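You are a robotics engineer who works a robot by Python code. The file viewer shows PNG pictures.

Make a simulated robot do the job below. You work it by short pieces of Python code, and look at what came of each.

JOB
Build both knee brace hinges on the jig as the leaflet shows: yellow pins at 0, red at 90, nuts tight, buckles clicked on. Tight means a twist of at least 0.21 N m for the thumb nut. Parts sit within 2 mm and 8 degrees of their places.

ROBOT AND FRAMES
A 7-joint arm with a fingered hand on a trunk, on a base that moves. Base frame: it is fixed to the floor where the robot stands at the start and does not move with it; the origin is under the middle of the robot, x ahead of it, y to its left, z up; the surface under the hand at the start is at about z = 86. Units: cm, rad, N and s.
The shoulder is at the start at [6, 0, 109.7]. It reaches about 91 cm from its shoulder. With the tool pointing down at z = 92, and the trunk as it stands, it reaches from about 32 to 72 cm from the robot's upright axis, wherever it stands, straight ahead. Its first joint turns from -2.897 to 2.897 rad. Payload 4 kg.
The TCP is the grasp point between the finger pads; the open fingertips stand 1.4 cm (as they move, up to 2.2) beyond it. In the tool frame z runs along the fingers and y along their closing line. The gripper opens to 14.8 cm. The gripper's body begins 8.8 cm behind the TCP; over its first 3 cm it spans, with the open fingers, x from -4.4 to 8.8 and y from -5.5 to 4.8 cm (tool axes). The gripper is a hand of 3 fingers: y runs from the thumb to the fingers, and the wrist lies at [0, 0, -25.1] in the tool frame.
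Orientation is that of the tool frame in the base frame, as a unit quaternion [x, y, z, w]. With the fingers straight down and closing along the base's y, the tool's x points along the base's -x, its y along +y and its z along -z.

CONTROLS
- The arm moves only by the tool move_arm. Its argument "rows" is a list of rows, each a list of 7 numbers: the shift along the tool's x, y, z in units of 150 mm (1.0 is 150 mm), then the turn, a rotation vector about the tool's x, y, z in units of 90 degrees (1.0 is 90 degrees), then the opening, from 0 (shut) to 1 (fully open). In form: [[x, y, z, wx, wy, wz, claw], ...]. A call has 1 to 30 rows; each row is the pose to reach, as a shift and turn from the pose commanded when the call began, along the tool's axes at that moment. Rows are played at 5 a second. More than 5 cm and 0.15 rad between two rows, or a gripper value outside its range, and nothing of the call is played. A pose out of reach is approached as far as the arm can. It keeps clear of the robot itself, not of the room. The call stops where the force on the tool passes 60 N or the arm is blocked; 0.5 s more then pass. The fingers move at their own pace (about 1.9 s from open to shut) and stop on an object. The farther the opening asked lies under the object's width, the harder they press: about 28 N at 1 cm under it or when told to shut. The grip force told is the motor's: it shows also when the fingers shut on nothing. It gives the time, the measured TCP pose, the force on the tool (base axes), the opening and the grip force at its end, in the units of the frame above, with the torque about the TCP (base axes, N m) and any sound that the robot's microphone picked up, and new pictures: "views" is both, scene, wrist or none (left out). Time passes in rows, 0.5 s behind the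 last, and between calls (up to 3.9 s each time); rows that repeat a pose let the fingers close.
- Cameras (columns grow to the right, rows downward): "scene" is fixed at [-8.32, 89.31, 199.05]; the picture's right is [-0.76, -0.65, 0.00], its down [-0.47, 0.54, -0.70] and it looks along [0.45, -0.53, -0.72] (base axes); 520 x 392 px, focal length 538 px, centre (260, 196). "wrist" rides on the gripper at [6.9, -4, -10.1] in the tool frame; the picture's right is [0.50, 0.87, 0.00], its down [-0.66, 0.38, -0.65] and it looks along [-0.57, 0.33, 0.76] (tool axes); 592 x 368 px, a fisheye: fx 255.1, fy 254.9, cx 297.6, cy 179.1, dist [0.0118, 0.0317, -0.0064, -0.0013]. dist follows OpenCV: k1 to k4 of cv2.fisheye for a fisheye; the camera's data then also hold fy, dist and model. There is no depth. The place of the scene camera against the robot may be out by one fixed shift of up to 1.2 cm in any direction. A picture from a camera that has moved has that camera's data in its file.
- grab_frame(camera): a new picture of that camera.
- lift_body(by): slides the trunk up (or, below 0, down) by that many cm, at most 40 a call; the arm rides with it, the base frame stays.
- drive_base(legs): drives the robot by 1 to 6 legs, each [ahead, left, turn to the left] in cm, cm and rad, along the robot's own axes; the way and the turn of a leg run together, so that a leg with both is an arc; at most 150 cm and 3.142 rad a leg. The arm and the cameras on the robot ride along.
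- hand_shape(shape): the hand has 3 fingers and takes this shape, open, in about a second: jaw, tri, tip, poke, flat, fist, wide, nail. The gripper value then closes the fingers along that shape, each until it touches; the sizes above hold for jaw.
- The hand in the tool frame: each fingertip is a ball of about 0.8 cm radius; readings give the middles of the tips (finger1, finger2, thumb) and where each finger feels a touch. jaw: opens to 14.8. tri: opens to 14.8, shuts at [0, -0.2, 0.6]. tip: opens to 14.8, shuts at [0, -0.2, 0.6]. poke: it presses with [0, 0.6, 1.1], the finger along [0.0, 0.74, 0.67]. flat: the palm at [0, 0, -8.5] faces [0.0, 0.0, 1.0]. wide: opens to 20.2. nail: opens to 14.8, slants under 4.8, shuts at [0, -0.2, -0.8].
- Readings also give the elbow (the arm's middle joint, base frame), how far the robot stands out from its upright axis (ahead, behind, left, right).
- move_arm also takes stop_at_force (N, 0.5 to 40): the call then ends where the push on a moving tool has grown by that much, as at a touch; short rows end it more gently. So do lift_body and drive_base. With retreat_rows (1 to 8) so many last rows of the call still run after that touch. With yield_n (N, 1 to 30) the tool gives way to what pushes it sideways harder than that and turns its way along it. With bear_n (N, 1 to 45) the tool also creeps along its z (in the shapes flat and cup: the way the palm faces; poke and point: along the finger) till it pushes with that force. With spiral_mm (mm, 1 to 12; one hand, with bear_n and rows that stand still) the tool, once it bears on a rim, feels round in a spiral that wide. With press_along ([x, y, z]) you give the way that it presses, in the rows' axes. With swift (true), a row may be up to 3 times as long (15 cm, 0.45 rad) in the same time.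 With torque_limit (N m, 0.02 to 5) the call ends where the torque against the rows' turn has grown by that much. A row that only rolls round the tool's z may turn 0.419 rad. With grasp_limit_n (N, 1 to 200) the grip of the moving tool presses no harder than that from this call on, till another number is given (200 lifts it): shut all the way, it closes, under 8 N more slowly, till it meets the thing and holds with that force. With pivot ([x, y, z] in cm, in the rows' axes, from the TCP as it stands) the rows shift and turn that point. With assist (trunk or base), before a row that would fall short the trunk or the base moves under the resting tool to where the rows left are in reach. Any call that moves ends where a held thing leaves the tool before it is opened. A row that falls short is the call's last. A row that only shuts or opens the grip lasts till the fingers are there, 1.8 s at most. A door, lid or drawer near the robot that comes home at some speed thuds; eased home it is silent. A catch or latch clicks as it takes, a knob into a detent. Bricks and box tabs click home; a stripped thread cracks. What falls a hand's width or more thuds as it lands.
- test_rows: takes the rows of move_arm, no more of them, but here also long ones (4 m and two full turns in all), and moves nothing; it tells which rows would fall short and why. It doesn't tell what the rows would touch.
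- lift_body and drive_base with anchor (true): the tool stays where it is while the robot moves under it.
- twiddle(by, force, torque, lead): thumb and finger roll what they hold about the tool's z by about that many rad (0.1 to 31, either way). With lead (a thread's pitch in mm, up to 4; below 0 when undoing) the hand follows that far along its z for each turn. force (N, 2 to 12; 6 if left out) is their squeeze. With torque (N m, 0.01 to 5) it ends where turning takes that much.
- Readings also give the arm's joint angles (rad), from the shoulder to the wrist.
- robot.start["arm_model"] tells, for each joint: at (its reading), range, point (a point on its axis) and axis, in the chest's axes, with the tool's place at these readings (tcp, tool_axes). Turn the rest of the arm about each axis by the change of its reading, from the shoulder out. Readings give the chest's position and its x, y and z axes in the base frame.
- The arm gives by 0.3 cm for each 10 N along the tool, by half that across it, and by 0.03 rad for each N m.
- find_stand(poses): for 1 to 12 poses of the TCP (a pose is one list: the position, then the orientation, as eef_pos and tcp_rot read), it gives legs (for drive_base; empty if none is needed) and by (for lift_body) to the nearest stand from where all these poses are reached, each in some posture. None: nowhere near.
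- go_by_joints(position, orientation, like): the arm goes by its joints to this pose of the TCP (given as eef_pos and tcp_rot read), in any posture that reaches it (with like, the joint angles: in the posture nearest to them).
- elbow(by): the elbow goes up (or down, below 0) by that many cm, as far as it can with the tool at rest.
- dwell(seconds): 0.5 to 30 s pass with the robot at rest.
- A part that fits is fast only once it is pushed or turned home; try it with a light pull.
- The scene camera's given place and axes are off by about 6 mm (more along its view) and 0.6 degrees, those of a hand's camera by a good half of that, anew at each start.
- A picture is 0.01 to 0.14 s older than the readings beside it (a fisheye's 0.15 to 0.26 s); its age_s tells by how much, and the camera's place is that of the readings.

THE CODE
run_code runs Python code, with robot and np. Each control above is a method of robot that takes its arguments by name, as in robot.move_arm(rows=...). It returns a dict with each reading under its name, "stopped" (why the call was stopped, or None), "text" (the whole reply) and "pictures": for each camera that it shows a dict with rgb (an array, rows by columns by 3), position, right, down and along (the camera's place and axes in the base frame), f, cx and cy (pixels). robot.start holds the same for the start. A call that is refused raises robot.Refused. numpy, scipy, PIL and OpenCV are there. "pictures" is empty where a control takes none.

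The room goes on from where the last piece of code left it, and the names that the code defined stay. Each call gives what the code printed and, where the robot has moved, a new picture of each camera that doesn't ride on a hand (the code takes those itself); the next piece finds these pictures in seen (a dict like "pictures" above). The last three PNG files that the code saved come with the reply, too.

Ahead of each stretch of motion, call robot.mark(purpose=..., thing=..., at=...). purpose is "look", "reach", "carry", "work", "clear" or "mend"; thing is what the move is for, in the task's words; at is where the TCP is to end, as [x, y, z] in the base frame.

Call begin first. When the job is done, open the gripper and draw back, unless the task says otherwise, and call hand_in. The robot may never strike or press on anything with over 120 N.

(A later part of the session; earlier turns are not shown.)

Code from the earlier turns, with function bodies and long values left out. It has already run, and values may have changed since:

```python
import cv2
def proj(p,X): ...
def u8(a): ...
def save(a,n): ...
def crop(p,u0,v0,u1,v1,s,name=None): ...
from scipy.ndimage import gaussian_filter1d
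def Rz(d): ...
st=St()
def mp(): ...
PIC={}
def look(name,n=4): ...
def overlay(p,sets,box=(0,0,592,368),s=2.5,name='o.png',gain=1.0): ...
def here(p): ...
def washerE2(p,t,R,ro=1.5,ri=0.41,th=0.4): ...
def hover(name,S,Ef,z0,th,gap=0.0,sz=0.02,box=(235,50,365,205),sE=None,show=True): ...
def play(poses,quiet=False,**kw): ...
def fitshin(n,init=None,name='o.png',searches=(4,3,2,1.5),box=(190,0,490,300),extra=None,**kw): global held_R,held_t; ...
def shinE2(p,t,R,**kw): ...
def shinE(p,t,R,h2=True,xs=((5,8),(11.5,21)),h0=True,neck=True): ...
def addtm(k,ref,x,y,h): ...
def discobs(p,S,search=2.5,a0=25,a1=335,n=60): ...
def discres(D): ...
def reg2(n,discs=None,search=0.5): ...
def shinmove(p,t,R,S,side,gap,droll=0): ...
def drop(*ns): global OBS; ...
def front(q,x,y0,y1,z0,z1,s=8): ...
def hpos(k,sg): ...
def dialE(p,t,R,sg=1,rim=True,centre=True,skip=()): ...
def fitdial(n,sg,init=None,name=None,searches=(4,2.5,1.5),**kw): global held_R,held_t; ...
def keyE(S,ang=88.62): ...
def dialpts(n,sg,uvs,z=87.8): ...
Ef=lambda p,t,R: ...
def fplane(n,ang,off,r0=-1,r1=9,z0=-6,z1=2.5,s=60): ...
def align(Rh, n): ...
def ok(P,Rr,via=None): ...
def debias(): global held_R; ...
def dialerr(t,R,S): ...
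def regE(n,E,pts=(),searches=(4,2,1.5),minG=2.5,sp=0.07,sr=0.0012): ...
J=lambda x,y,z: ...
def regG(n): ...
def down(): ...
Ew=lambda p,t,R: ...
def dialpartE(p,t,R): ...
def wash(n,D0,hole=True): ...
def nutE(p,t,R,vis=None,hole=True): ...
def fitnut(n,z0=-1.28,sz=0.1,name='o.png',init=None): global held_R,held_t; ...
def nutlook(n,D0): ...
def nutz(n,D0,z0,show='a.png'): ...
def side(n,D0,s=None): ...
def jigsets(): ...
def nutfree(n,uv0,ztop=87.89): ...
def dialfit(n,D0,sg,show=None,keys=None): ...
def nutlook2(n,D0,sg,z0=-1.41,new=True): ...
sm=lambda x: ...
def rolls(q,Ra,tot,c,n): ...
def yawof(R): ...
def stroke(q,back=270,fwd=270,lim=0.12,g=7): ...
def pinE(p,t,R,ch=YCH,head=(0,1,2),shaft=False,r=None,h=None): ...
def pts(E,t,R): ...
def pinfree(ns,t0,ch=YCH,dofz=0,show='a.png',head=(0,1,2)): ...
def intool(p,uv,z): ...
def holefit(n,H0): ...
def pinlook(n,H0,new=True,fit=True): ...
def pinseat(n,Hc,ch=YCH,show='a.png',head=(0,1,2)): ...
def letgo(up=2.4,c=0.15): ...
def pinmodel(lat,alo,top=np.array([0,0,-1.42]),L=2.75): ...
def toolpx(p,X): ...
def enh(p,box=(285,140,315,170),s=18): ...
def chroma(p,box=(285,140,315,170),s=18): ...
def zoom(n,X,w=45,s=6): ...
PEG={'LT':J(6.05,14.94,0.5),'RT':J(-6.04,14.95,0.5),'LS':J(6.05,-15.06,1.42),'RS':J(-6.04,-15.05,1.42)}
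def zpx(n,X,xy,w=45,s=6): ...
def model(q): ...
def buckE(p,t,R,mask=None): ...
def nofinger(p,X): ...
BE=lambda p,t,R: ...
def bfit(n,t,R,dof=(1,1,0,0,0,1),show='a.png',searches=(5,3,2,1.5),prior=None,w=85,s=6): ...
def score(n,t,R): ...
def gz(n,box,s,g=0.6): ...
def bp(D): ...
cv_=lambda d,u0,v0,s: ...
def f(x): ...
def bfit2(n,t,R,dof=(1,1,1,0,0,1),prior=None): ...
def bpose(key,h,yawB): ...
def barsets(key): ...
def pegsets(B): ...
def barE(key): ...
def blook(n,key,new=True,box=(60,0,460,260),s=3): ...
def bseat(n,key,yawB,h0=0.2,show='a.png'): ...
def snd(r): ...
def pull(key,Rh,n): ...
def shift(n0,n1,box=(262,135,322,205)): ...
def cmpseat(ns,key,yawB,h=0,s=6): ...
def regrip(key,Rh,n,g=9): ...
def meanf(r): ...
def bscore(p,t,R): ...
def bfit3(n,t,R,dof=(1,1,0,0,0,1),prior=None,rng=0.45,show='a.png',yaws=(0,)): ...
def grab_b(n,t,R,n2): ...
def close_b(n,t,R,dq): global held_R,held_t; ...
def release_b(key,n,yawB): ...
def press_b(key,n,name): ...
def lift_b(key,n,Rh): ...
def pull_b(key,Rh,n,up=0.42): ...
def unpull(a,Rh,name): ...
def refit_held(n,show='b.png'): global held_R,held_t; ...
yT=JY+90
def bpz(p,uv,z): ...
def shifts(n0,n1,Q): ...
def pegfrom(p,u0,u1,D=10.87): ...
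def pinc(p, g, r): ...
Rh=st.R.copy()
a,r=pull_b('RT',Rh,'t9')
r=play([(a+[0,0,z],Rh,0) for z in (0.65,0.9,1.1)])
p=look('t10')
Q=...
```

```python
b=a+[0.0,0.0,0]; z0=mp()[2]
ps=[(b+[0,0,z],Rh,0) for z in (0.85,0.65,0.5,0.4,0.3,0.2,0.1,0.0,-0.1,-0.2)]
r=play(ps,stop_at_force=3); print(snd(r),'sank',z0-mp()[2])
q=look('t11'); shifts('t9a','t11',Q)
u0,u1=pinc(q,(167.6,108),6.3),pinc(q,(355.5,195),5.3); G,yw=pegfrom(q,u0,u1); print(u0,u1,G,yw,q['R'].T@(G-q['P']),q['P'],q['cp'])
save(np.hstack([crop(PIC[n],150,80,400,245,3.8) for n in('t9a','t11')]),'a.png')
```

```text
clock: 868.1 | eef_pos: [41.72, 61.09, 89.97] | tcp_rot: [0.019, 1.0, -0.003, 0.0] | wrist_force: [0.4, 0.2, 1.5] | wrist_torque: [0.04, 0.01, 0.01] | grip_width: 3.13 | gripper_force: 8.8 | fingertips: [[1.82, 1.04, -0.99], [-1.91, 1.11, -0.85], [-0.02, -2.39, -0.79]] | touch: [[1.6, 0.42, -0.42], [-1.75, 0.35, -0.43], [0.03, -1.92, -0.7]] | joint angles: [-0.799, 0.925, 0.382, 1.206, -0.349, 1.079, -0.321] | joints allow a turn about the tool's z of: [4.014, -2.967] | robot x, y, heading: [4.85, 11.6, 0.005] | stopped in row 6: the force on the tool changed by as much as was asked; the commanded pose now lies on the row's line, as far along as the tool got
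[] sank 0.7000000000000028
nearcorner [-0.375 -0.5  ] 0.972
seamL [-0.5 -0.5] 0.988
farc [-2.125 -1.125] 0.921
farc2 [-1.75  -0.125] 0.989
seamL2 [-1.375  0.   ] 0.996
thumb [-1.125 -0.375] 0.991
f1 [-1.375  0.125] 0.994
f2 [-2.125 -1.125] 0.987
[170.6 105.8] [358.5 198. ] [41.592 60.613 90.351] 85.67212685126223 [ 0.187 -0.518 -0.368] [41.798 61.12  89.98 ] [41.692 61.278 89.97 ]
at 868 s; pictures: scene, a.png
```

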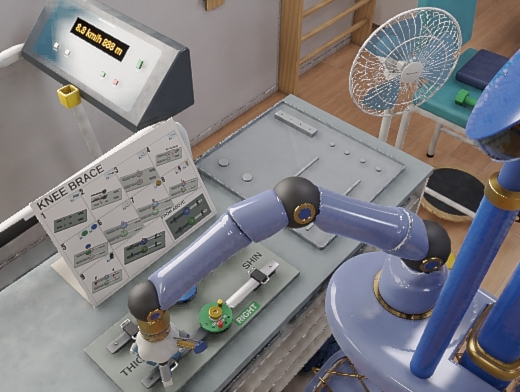

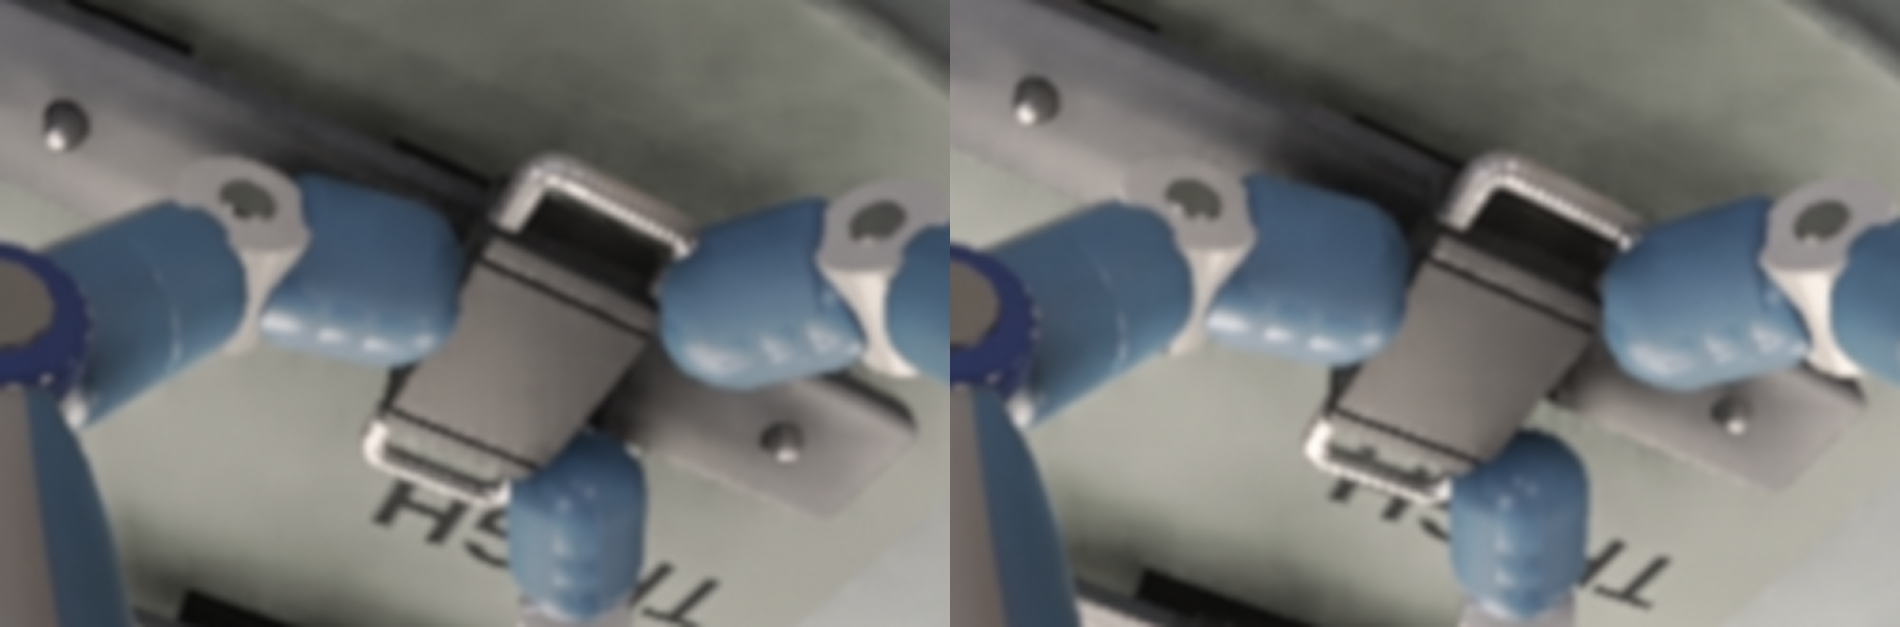

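```python
q=PIC['t11']; u0,u1=pinc(q,(170.6,105.8),6.3),pinc(q,(355.3,188.2),5.3); G,yw=pegfrom(q,u0,u1); gt=q['R'].T@(G-q['P']); print(u0,u1,G,yw,gt)
ims=[]
for n,us in(('t9a',((167.1,109.),(355.3,195.4))),('t11',(u0,u1))):
    for u in us:
        u=np.array(u); c=np.round(u).astype(int); im=u8(crop(PIC[n],c[0]-11,c[1]-11,c[0]+11,c[1]+11,14)*1.2).copy(); cv2.drawMarker(im,(int((11.5+u[0]-c[0])*14),int((11.5+u[1]-c[1])*14)),(255,0,0),cv2.MARKER_CROSS,20,1); ims.append(im)
save(np.hstack(ims),'a.png')
```

```text
[172.  105.8] [355.2 185.2] [41.722 60.434 89.495] 89.16854457233724 [ 0.05  -0.686  0.49 ]
at 868 s; pictures: a.png
```

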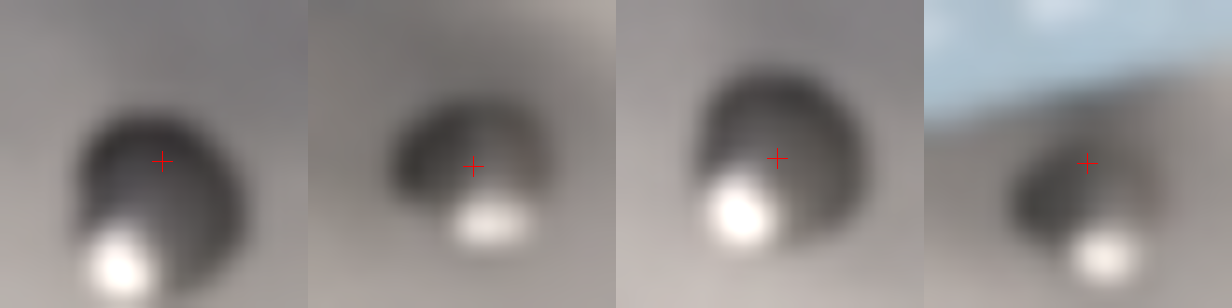

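```python
for n,u0,u1 in(('t9a',(167.0,112.2),(355.3,195.6)),('t11',(172.2,105.9),(355.2,188.1))):
    q=PIC[n]; G,yw=pegfrom(q,u0,u1); gt=q['R'].T@(G-q['P']); print(n,G,yw,gt,q['P'])
shifts('t9a','t11',dict(H=(255,211,0+6),T=(334,228,9)))
```

```text
t9a [41.679 60.522 89.657] 88.19359543627124 [-0.076 -0.655 -0.177] [41.628 61.178 89.476]
t11 [41.747 60.483 89.625] 88.20709035437632 [ 0.026 -0.637  0.36 ] [41.798 61.12  89.98 ]
H [-2.25  -1.125] 0.68
T [-0.25 -5.  ] 0.942
at 868 s; pictures: none, as the robot has not moved
```

```python
b=st.p+[-0.12,0.07,0]; z0=mp()[2]
r=play([(b-[0,0,0.03],Rh,0)])
r=play([(b-[0,0,z],Rh,0) for z in np.arange(0.15,0.86,0.1)],stop_at_force=3.5); print(snd(r),'sank',z0-mp()[2])
q=look('t12'); shifts('t9a','t12',dict(Q,pin7=(167,112,8),pin20=(355,196,7)))
print(q['P'],q['cp'])
save(np.hstack([crop(PIC[n],150,80,400,245,3.8) for n in('t9a','t12')]),'a.png')
```

```text
clock: 868.6 | eef_pos: [41.6, 60.97, 89.97] | tcp_rot: [0.019, 1.0, -0.003, 0.0] | wrist_force: [1.9, -0.1, 3.0] | wrist_torque: [0.01, 0.03, -0.02] | grip_width: 3.12 | gripper_force: 9.4 | fingertips: [[1.73, 1.05, -0.98], [-1.91, 1.11, -0.85], [-0.02, -2.39, -0.79]] | touch: [[1.62, 0.48, -0.51], [-1.74, 0.4, -0.39], [0.0, -1.95, -0.67]] | joint angles: [-0.799, 0.923, 0.382, 1.21, -0.349, 1.077, -0.319] | joints allow a turn about the tool's z of: [4.014, -2.967] | robot x, y, heading: [4.86, 11.6, 0.005]
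clock: 869.9 | eef_pos: [41.63, 61.17, 90.05] | tcp_rot: [0.019, 1.0, -0.003, 0.0] | wrist_force: [0.1, -0.5, 2.7] | wrist_torque: [-0.02, 0.03, -0.01] | grip_width: 3.14 | gripper_force: 8.9 | fingertips: [[1.77, 0.97, -0.96], [-1.95, 1.14, -0.94], [-0.02, -2.39, -0.79]] | touch: [[1.68, 0.37, -0.63], [-1.74, 0.45, -0.41], [0.03, -1.95, -0.73]] | joint angles: [-0.801, 0.925, 0.382, 1.204, -0.349, 1.079, -0.319] | joints allow a turn about the tool's z of: [4.014, -2.967] | robot x, y, heading: [4.85, 11.6, 0.005] | stopped in row 4: the force on the tool changed by as much as was asked; the commanded pose now lies on the row's line, as far along as the tool got
[] sank -0.0799999999999983
nearcorner [-1.    -0.375] 0.978
seamL [-0.875  0.   ] 0.988
farc [-2.625 -0.75 ] 0.924
farc2 [-2.5   0.25] 0.976
seamL2 [-1.875  0.25 ] 0.988
thumb [-1.625 -0.375] 0.993
f1 [-1.5  0.5] 0.991
f2 [-2.5  -0.75] 0.987
pin7 [ 3.875 -5.   ] 0.957
pin20 [-1.5 -5. ] 0.734
[41.726 61.258 90.013] [41.572 61.348 90.05 ]
at 870 s; pictures: scene, a.png
```

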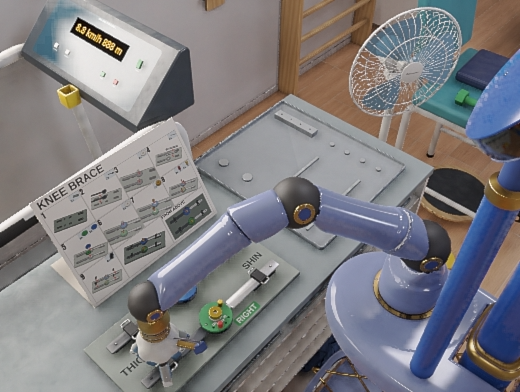

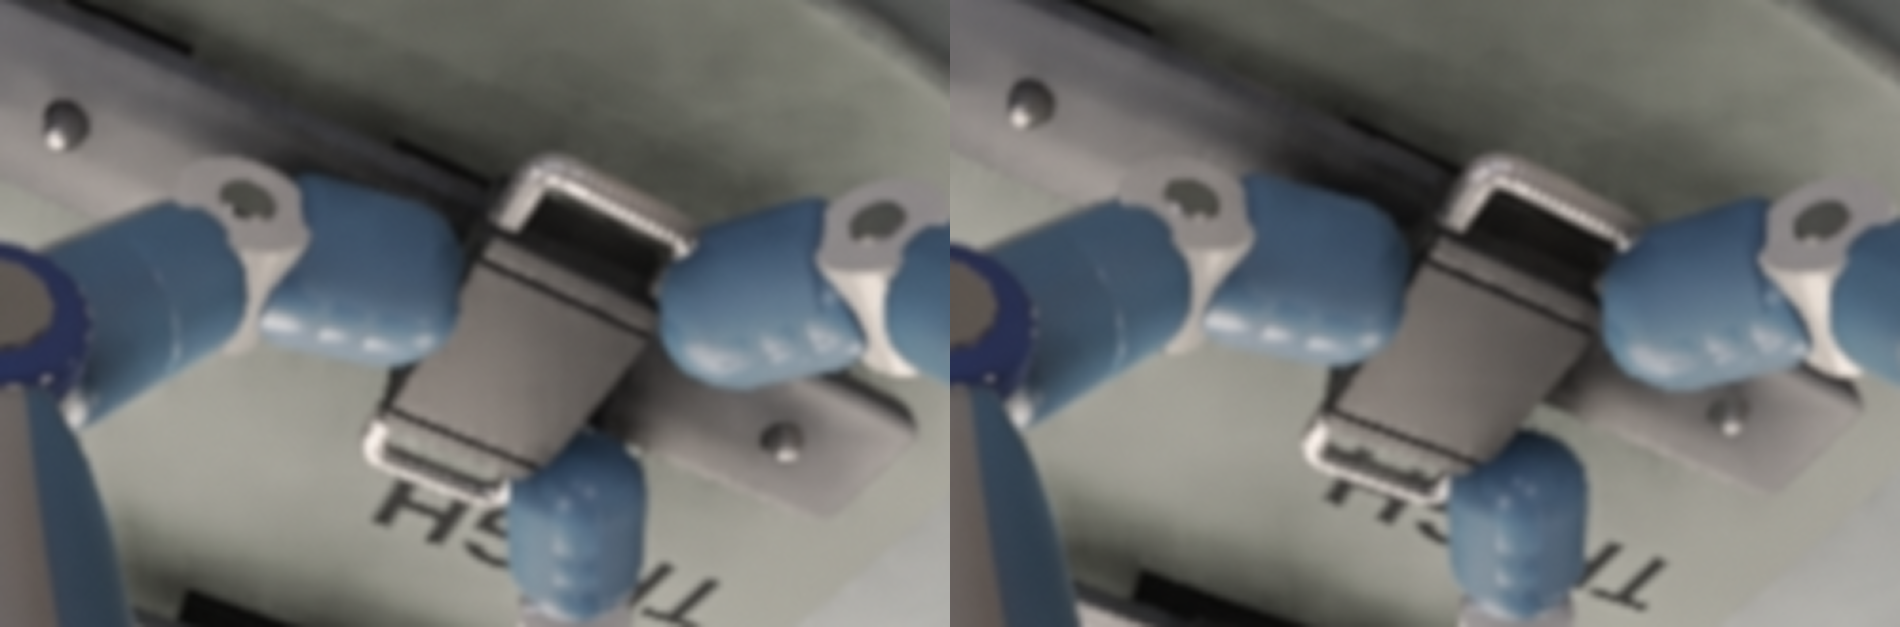

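```python
shifts('t11','t12',dict(pin7=(172,106,8),pin20=(355,190,5),T=(333,222,9)))
def tm(n0,n1,c,h):
    g=[cv2.cvtColor(PIC[n]['rgb'].astype(np.float32),cv2.COLOR_RGB2GRAY) for n in(n0,n1)]; u,v=np.round(c).astype(int); m_=10
    T=g[0][v-h:v+h+1,u-h:u+h+1]; S=cv2.resize(g[1][v-h-m_:v+h+m_+1,u-h-m_:u+h+m_+1],None,fx=8,fy=8,interpolation=cv2.INTER_CUBIC); T=cv2.resize(T,None,fx=8,fy=8,interpolation=cv2.INTER_CUBIC)
    m=cv2.matchTemplate(S,T,cv2.TM_CCOEFF_NORMED); _,mx,_,l=cv2.minMaxLoc(m); return np.array(c)+(np.array(l)-8*m_)/8,mx
def pegtool(n):
    q=PIC[n]; (u0,m0),(u1,m1)=tm('t9b',n,(171.3,106.2),7),tm('t9b',n,(353.9,189.7),5)
    u0=pinc(q,u0,6.3)
    G,yw=pegfrom(q,u0,u1); gt=q['R'].T@(G-q['P']); print(n,u0,u1,round(m0,2),round(m1,2),'yaw %.2f'%yw,gt); return gt
BF=dict(nearcorner=(295,123,7),seamL=(281,146,6),farc2=(249,196,7),seamL2=(253,188,5))
def bshift(n): 
    d=np.mean([tm('t9a',n,c[:2],c[2])[0]-c[:2] for c in BF.values()],0); return d
for n in('t7','t9a','t9b','t11','t12'):
    gt=pegtool(n); print('   buckle shift',bshift(n))
```

```text
pin7 [-1.5    0.875] 0.996
pin20 [-1.375  0.375] 0.981
T [-1.   0.5] 0.997
t7 [167.6  108.65] [357.275 193.45 ] 0.98 0.98 yaw 88.14 [ 0.123 -0.673 -0.184]
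   buckle shift [ 1.312 -1.125]
t9a [166.8 112. ] [355.525 195.7  ] 0.98 0.99 yaw 88.16 [-0.054 -0.659 -0.204]
   buckle shift [0. 0.]
t9b [169.2 107.3] [353.9 189.7] 1.0 1.0 yaw 88.19 [-0.021 -0.724  0.218]
   buckle shift [ 0.125 -0.938]
t11 [172.  105.8] [355.65  188.325] 0.99 0.99 yaw 88.20 [ 0.056 -0.635  0.314]
   buckle shift [-1.    -0.281]
t12 [170.7  106.35] [354.275 188.7  ] 0.99 0.99 yaw 88.15 [-0.003 -0.69   0.309]
   buckle shift [-1.562  0.031]
at 870 s; pictures: none, as the robot has not moved
```

```python
from scipy.ndimage import map_coordinates as mc, gaussian_filter
def seams(n,t,R,show=False):
    p=PIC[n]; im=gaussian_filter(cv2.cvtColor(p['rgb'].astype(np.float32),cv2.COLOR_RGB2GRAY),0.6)
    out=[];P=[]
    for s in(1,-1):
        ys=np.linspace(-0.95,0.8,15); xs=np.linspace(1.2,1.68,49)*s; L=[]
        for y in ys:
            X=np.array([(x,y,0) for x in xs])@R.T+t; uv=proj(p,X); v=mc(im,[uv[:,1],uv[:,0]],order=3)
            c=v-gaussian_filter1d(v,12,mode='nearest'); k=np.argmin(c[6:-6])+6; L.append(X[k])
        L=np.array(L); P.append(L); loc=(L-t)@R; A=np.polyfit(loc[:,1],loc[:,0],1); out.append((A[1],-np.degrees(np.arctan(A[0])),np.std(loc[:,0]-np.polyval(A,loc[:,1]))))
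    return out,np.vstack(P)
ims=[]
for n,zt in(('t5',-1.08),('t7',-1.13),('t9a',-1.05),('t10',-1.0),('t12',-1.05),('s14',-0.95),('s10',-1.3)):
    p=PIC[n]; t=p['P']+p['R']@np.array([-0.06,-0.65,zt]); R=Rz(178.2)
    o,P=seams(n,t,R); print(n,'hand yaw %.2f'%yawof(p['R']),[np.round(x,2) for x in o],'yaw vs 178.2: %.2f'%np.mean([x[1] for x in o]))
    ims.append(overlay(p,[P],(240,130,330,215),3,None,gain=1.3))
save(np.hstack(ims),'a.png')
```

```text
t5 hand yaw -2.20 [array([1.38, 1.29, 0.  ]), array([-1.41,  1.95,  0.01])] yaw vs 178.2: 1.62
t7 hand yaw -2.19 [array([1.39, 0.77, 0.  ]), array([-1.43,  1.73,  0.01])] yaw vs 178.2: 1.25
t9a hand yaw -2.13 [array([ 1.62, -0.11,  0.  ]), array([-1.53,  0.47,  0.  ])] yaw vs 178.2: 0.18
t10 hand yaw -2.17 [array([  1.4 , -14.42,   0.1 ]), array([-1.5 ,  2.47,  0.01])] yaw vs 178.2: -5.98
t12 hand yaw -2.23 [array([ 1.62, -0.69,  0.01]), array([-1.55,  2.05,  0.01])] yaw vs 178.2: 0.68
s14 hand yaw -0.24 [array([ 1.31, -0.49,  0.  ]), array([-1.42, -0.47,  0.  ])] yaw vs 178.2: -0.48
s10 hand yaw -0.18 [array([ 1.34, -0.08,  0.  ]), array([-1.47, -0.11,  0.  ])] yaw vs 178.2: -0.10
at 870 s; pictures: a.png
```

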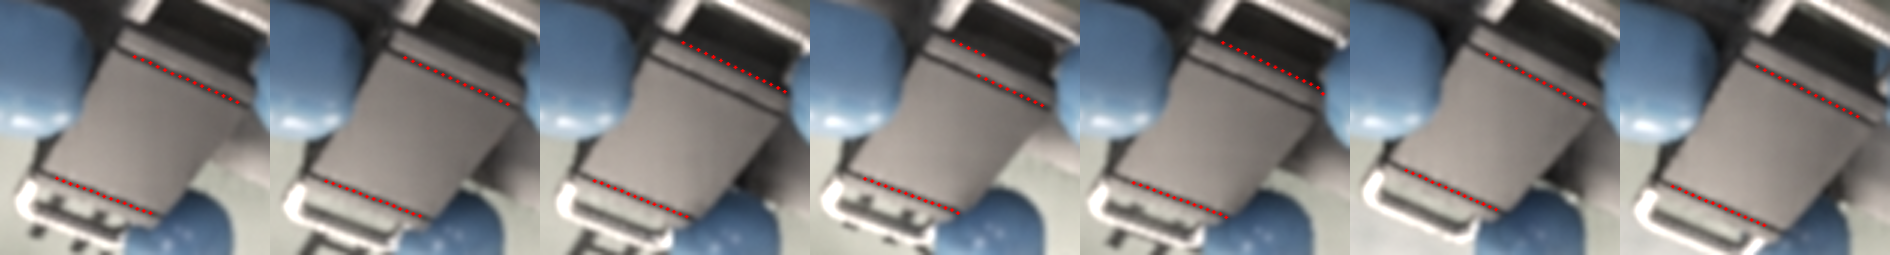

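```python
b=st.p+[-0.06,0.07,0]; print(b)
r=play([(b+[0.03,-0.03,0.16],Rh,0),(b+[0,0,0.12],Rh,0)]); print(snd(r))
q=look('t13'); gt=pegtool('t13'); d=bshift('t13'); print(d,q['P'],q['cp'])
def resid(gt,d,dz=0.0):
    rr=d[0]/21; dn=(d[1]/21-0.65*dz)/0.76
    bx=np.array([0.5,0.87])*rr+np.array([-0.87,0.5])*dn
    return gt[:2]-(np.array([-0.054,-0.659])+bx)
print('residual in tool',resid(gt,d),resid(gt,d,-0.07))
save(np.hstack([crop(PIC[n],150,80,400,245,3.8) for n in('t9a','t13')]),'a.png')
```

```text
[41.512 61.418 90.05 ]
clock: 870.3 | eef_pos: [41.59, 61.31, 90.11] | tcp_rot: [0.019, 1.0, -0.004, 0.0] | wrist_force: [0.1, -1.1, 0.2] | wrist_torque: [0.02, 0.0, -0.03] | grip_width: 3.13 | gripper_force: 9.3 | fingertips: [[1.77, 0.97, -0.96], [-1.95, 1.14, -0.94], [-0.05, -2.46, -0.9]] | touch: [[1.7, 0.44, -0.47], [-1.66, 0.4, -0.37], [-0.05, -1.93, -0.65]] | joint angles: [-0.803, 0.925, 0.382, 1.203, -0.349, 1.082, -0.319] | joints allow a turn about the tool's z of: [3.84, -2.967] | robot x, y, heading: [4.85, 11.6, 0.005]
[]
t13 [169.675 106.55 ] [353.15 188.7 ] 0.99 0.99 yaw 88.26 [-0.045 -0.745  0.321]
[-1.375  0.094] [41.681 61.309 90.069] [41.512 61.418 90.17 ]
residual in tool [ 0.047 -0.032] [ 0.099 -0.062]
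at 870 s; pictures: scene, a.png
```

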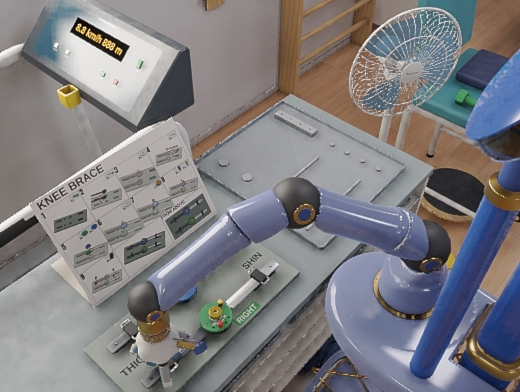

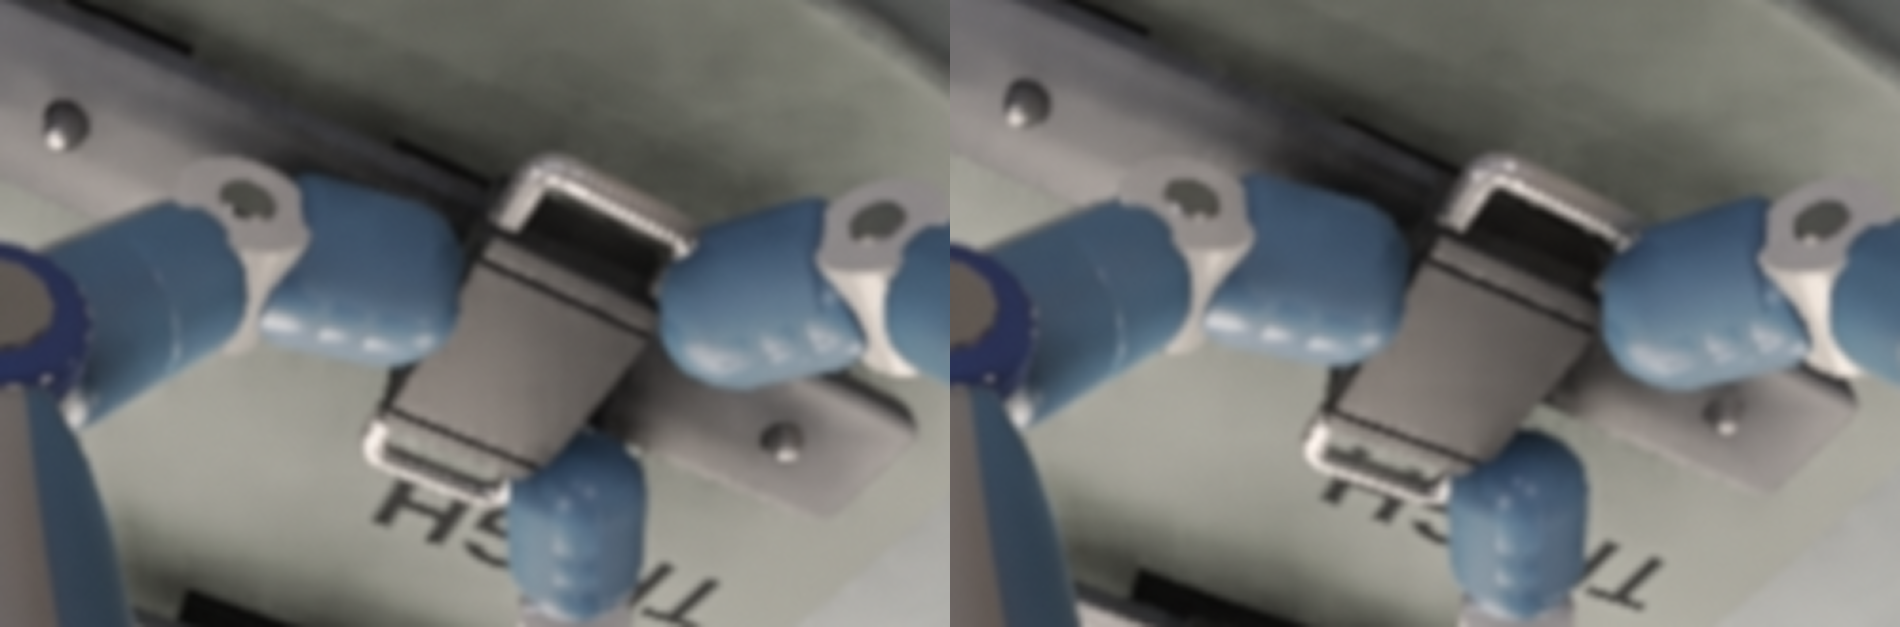

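```python
b=st.p+[-0.08,-0.01,0]; z0=mp()[2]
r=play([(b-[0,0,z],Rh,0) for z in [0.0]+list(np.arange(0.15,1.06,0.1))],stop_at_force=3.5); print(snd(r),'sank',z0-mp()[2])
q=look('t14'); gt=pegtool('t14'); d=bshift('t14'); print(d,q['P'],q['cp'],'residual',resid(gt,d))
save(np.hstack([crop(PIC[n],150,80,400,245,3.8) for n in('t9a','t14')]),'a.png')
```

```text
clock: 872.0 | eef_pos: [41.64, 61.3, 89.92] | tcp_rot: [0.019, 1.0, -0.003, 0.001] | wrist_force: [0.5, 0.5, 1.3] | wrist_torque: [-0.01, 0.02, 0.0] | grip_width: 3.16 | gripper_force: 9.0 | fingertips: [[1.77, 0.97, -0.96], [-1.95, 1.14, -0.94], [-0.05, -2.46, -0.9]] | touch: [[1.66, 0.39, -0.49], [-1.72, 0.4, -0.37], [-0.05, -1.91, -0.68]] | joint angles: [-0.806, 0.927, 0.38, 1.204, -0.349, 1.077, -0.314] | joints allow a turn about the tool's z of: [3.84, -2.967] | robot x, y, heading: [4.85, 11.6, 0.005] | stopped in row 6: the force on the tool changed by as much as was asked; the commanded pose now lies on the row's line, as far along as the tool got
[] sank 0.18999999999999773
t14 [166.05  109.675] [350.275 191.325] 0.99 0.99 yaw 88.13 [-0.215 -0.846  0.199]
[-0.781 -0.188] [41.578 61.383 89.92 ] [41.432 61.408 89.92 ] residual [-0.152 -0.149]
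at 872 s; pictures: scene, a.png
```

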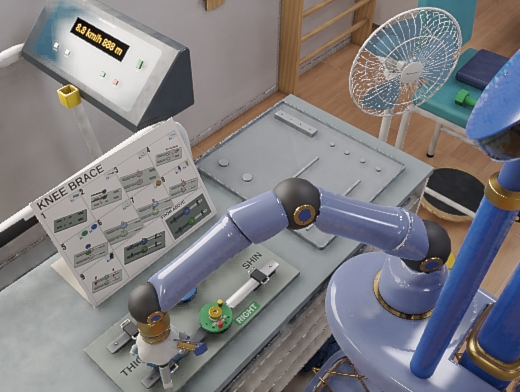

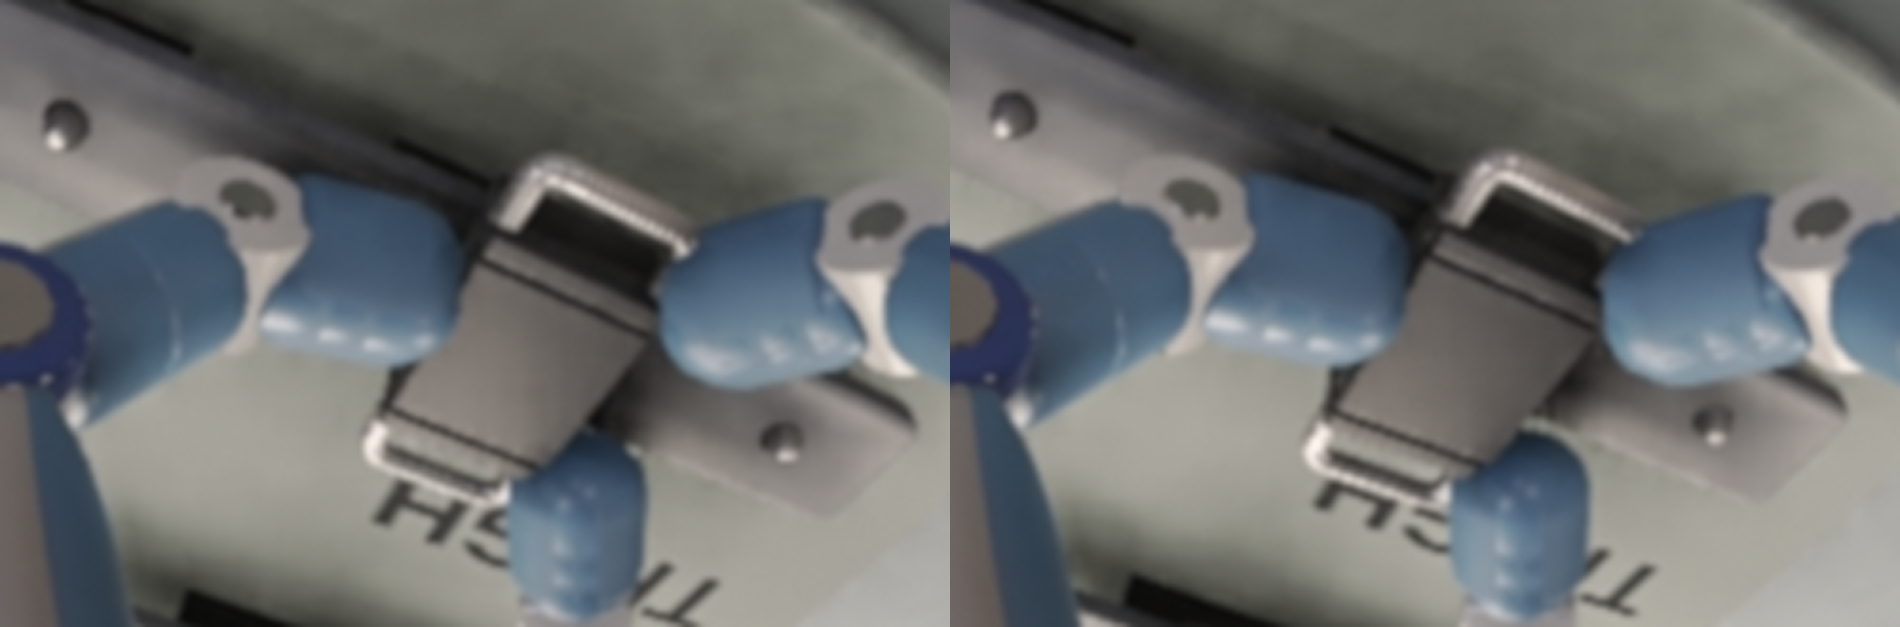

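```python
b=st.p.copy(); z0=mp()[2]; dv=np.array([0.2,-0.13,0])
r=play([(b+dv*f,Rh,0) for f in (0.2,0.4,0.6,0.8,1,1,1,1)],bear_n=3); print(snd(r),'sank',z0-mp()[2])
q=look('t15'); gt=pegtool('t15'); d=bshift('t15'); print(d,q['P'],q['cp'],'residual',resid(gt,d))
save(np.hstack([crop(PIC[n],150,80,400,245,3.8) for n in('t9a','t15')]),'a.png')
```

```text
clock: 873.8 | eef_pos: [41.56, 61.27, 89.56] | tcp_rot: [0.019, 1.0, -0.003, 0.0] | wrist_force: [-2.0, -0.4, 3.2] | mean force: [-0.97, 0.59, 2.47] | wrist_torque: [0.0, 0.04, -0.02] | grip_width: 3.15 | gripper_force: 8.9 | fingertips: [[1.77, 0.97, -0.96], [-1.95, 1.14, -0.94], [-0.05, -2.46, -0.9]] | touch: [[1.7, 0.5, -0.52], [-1.7, 0.51, -0.35], [0.02, -1.87, -0.6]] | joint angles: [-0.803, 0.932, 0.38, 1.206, -0.351, 1.072, -0.318] | joints allow a turn about the tool's z of: [4.014, -2.967] | robot x, y, heading: [4.85, 11.6, 0.005]
[] sank 0.35999999999999943
t15 [166.075 110.95 ] [353.65  194.075] 0.99 0.97 yaw 88.20 [-0.095 -0.747 -0.081]
[-0.406  0.75 ] [41.633 61.257 89.568] [41.56 61.27 89.56] residual [ 0.01  -0.095]
at 874 s; pictures: scene, a.png
```

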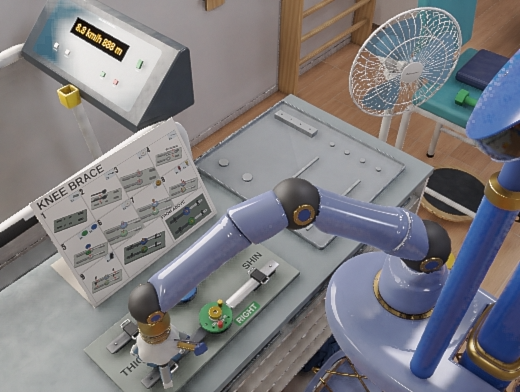

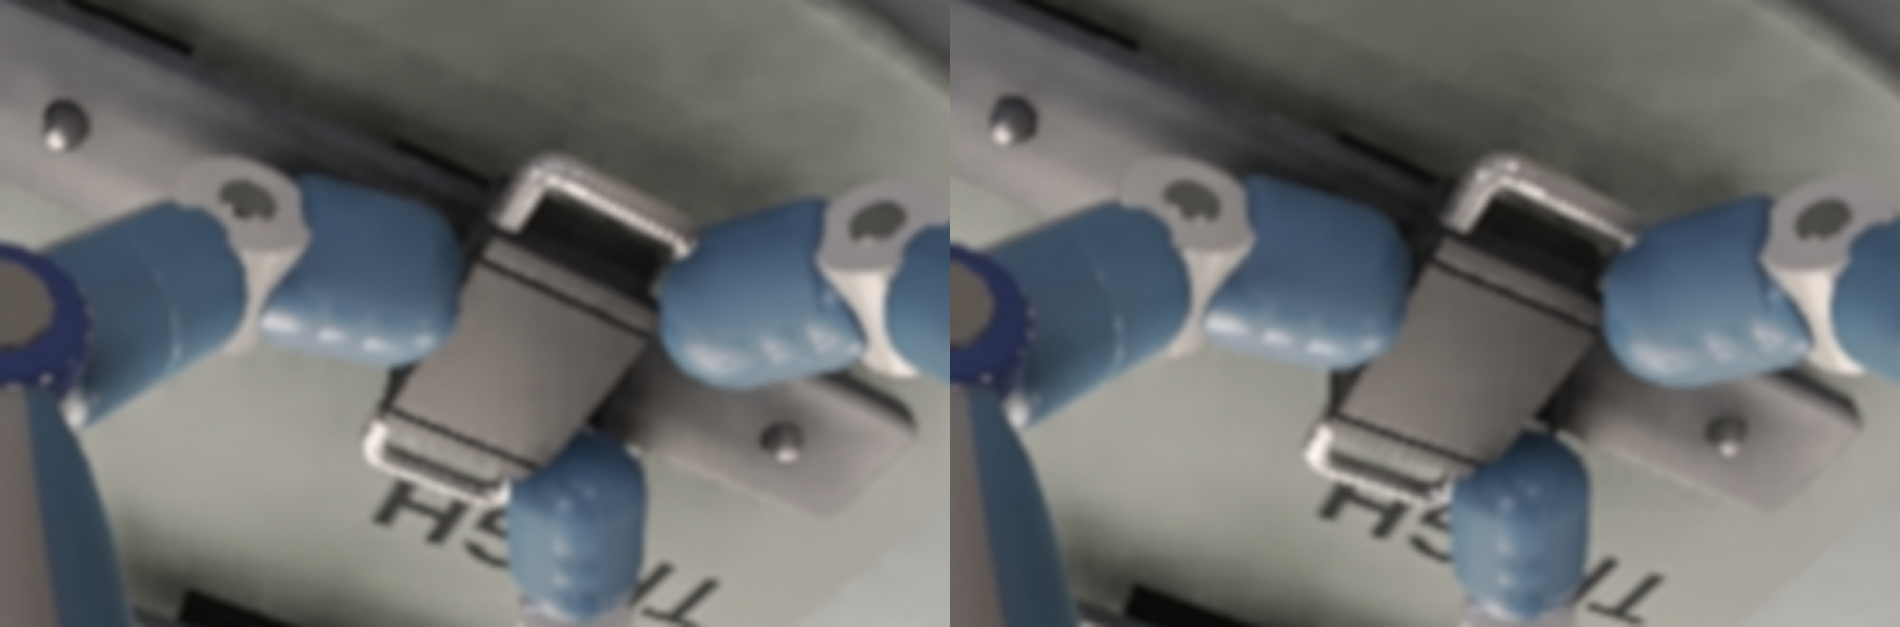

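```python
robot.mark(purpose='work',thing='right thigh buckle, pressed home',at=[float(x) for x in mp()-[0,0,0.2]])
b=st.p.copy(); z0=mp()[2]
r=play([(b+np.array([0,-0.04,0])*f,Rh,0) for f in (0.5,1,1,1,1,1)],bear_n=8); print(snd(r),'sank',z0-mp()[2])
q=look('t16'); gt=pegtool('t16'); d=bshift('t16'); print(d,q['P'],q['cp'],'residual',resid(gt,d))
save(np.hstack([crop(PIC[n],150,80,400,245,3.8) for n in('t9a','t16')]),'a.png')
```

```text
clock: 875.2 | eef_pos: [41.71, 61.16, 89.4] | tcp_rot: [0.019, 1.0, -0.001, -0.001] | wrist_force: [-0.1, 1.1, 7.7] | mean force: [-1.84, 1.2, 6.85] | wrist_torque: [0.1, 0.01, -0.01] | grip_width: 3.25 | gripper_force: 9.3 | fingertips: [[1.78, 1.02, -1.03], [-1.95, 1.14, -0.94], [-0.05, -2.46, -0.9]] | touch: [[1.72, 0.49, -0.55], [-1.68, 0.39, -0.41], [0.01, -1.94, -0.78]] | joint angles: [-0.801, 0.934, 0.38, 1.21, -0.349, 1.065, -0.319] | joints allow a turn about the tool's z of: [4.014, -2.967] | robot x, y, heading: [4.85, 11.6, 0.005] | heard: snap
['heard: snap'] sank 0.1599999999999966
t16 [164.225 112.2  ] [353.775 195.575] 0.99 0.98 yaw 88.14 [-0.087 -0.77  -0.233]
[-1.188  0.375] [41.701 61.262 89.382] [41.71 61.16 89.4 ] residual [ 0.015 -0.074]
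at 875 s; pictures: scene, a.png
```

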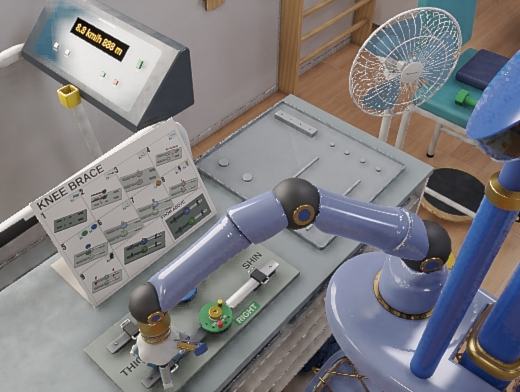

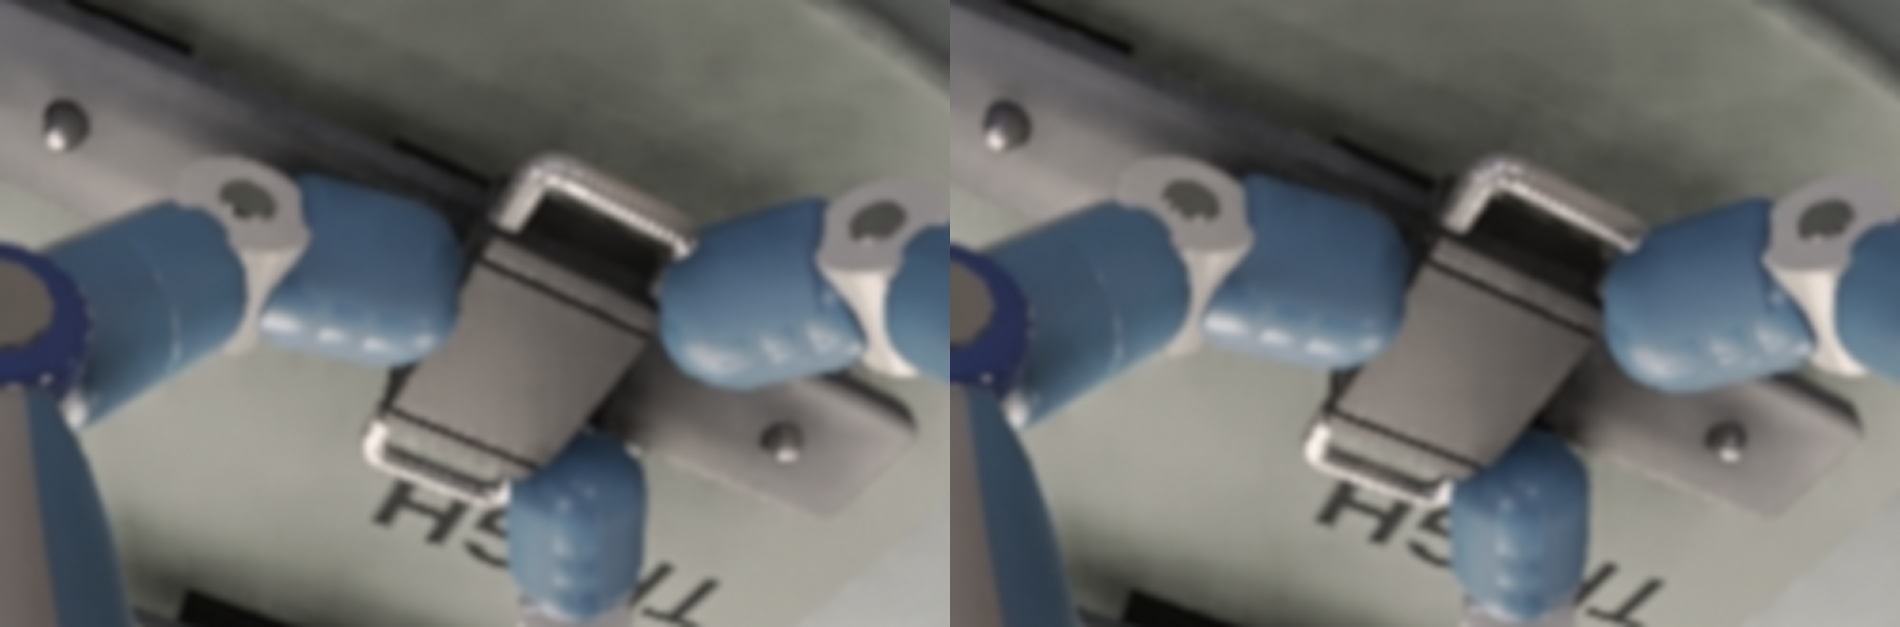

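```python
robot.mark(purpose='work',thing='light pull on the right thigh buckle',at=[float(x) for x in mp()+[0,0,0.35]])
a=st.p.copy(); z0=mp()[2]
r=play([(a+[0,0,z],Rh,0) for z in (0.2,0.37,0.48,0.58,0.68,0.68,0.68)]); print('pull',meanf(r),'rose',mp()[2]-z0,snd(r))
q=look('t17'); save(np.hstack([crop(PIC[n],150,80,400,245,3.8) for n in('t16','t17')]),'a.png')
```

```text
clock: 876.7 | eef_pos: [41.62, 61.32, 89.65] | tcp_rot: [0.019, 1.0, -0.001, -0.001] | wrist_force: [-1.4, -0.5, -2.8] | mean force: [-1.45, -0.18, -2.36] | wrist_torque: [0.09, -0.02, 0.01] | grip_width: 3.14 | gripper_force: 9.5 | fingertips: [[1.79, 1.03, -0.99], [-1.95, 1.14, -0.94], [-0.05, -2.46, -0.9]] | touch: [[1.65, 0.4, -0.41], [-1.67, 0.49, -0.35], [0.05, -1.96, -0.95]] | joint angles: [-0.801, 0.927, 0.382, 1.215, -0.349, 1.066, -0.318] | joints allow a turn about the tool's z of: [4.014, -2.967] | robot x, y, heading: [4.85, 11.6, 0.005]
pull -2.36 rose 0.25 []
at 877 s; pictures: scene, a.png
```

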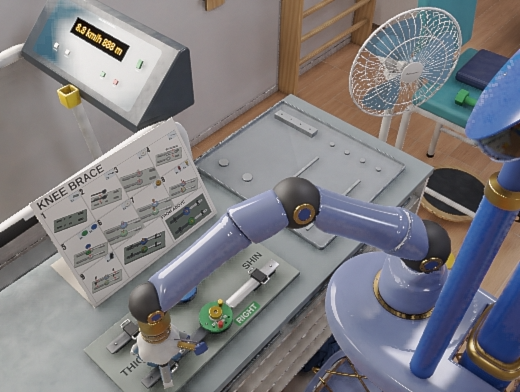

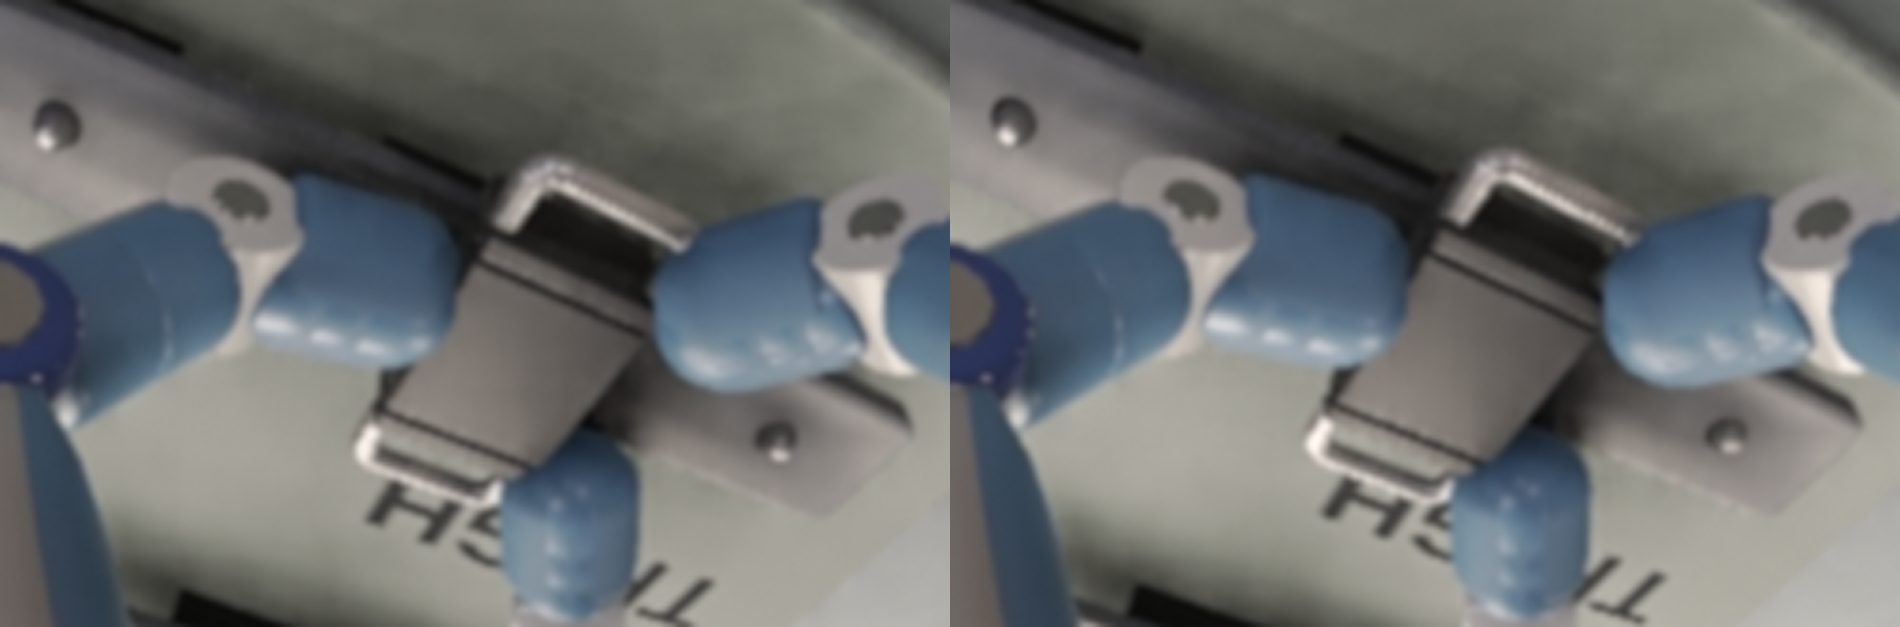

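```python
r=play([(a+[0,0,z],Rh,0) for z in (0.8,0.92,0.92,0.92)]); print('pull',meanf(r),'rose',mp()[2]-z0,snd(r))
q=look('t18'); save(np.hstack([crop(PIC[n],150,80,400,245,3.8) for n in('t17','t18')]),'a.png')
```

```text
clock: 877.6 | eef_pos: [41.66, 61.32, 89.85] | tcp_rot: [0.019, 1.0, -0.001, -0.001] | wrist_force: [-2.5, -0.6, -3.5] | mean force: [-1.87, -1.57, -2.93] | wrist_torque: [0.11, 0.02, -0.01] | grip_width: 3.14 | gripper_force: 8.8 | fingertips: [[1.79, 1.03, -0.99], [-1.95, 1.14, -0.94], [-0.05, -2.46, -0.9]] | touch: [[1.66, 0.41, -0.52], [-1.69, 0.36, -0.34], [0.01, -1.99, -0.98]] | joint angles: [-0.801, 0.927, 0.382, 1.206, -0.347, 1.075, -0.319] | joints allow a turn about the tool's z of: [3.84, -2.967] | robot x, y, heading: [4.85, 11.6, 0.005]
pull -2.93 rose 0.44999999999998863 []
at 878 s; pictures: scene, a.png
```

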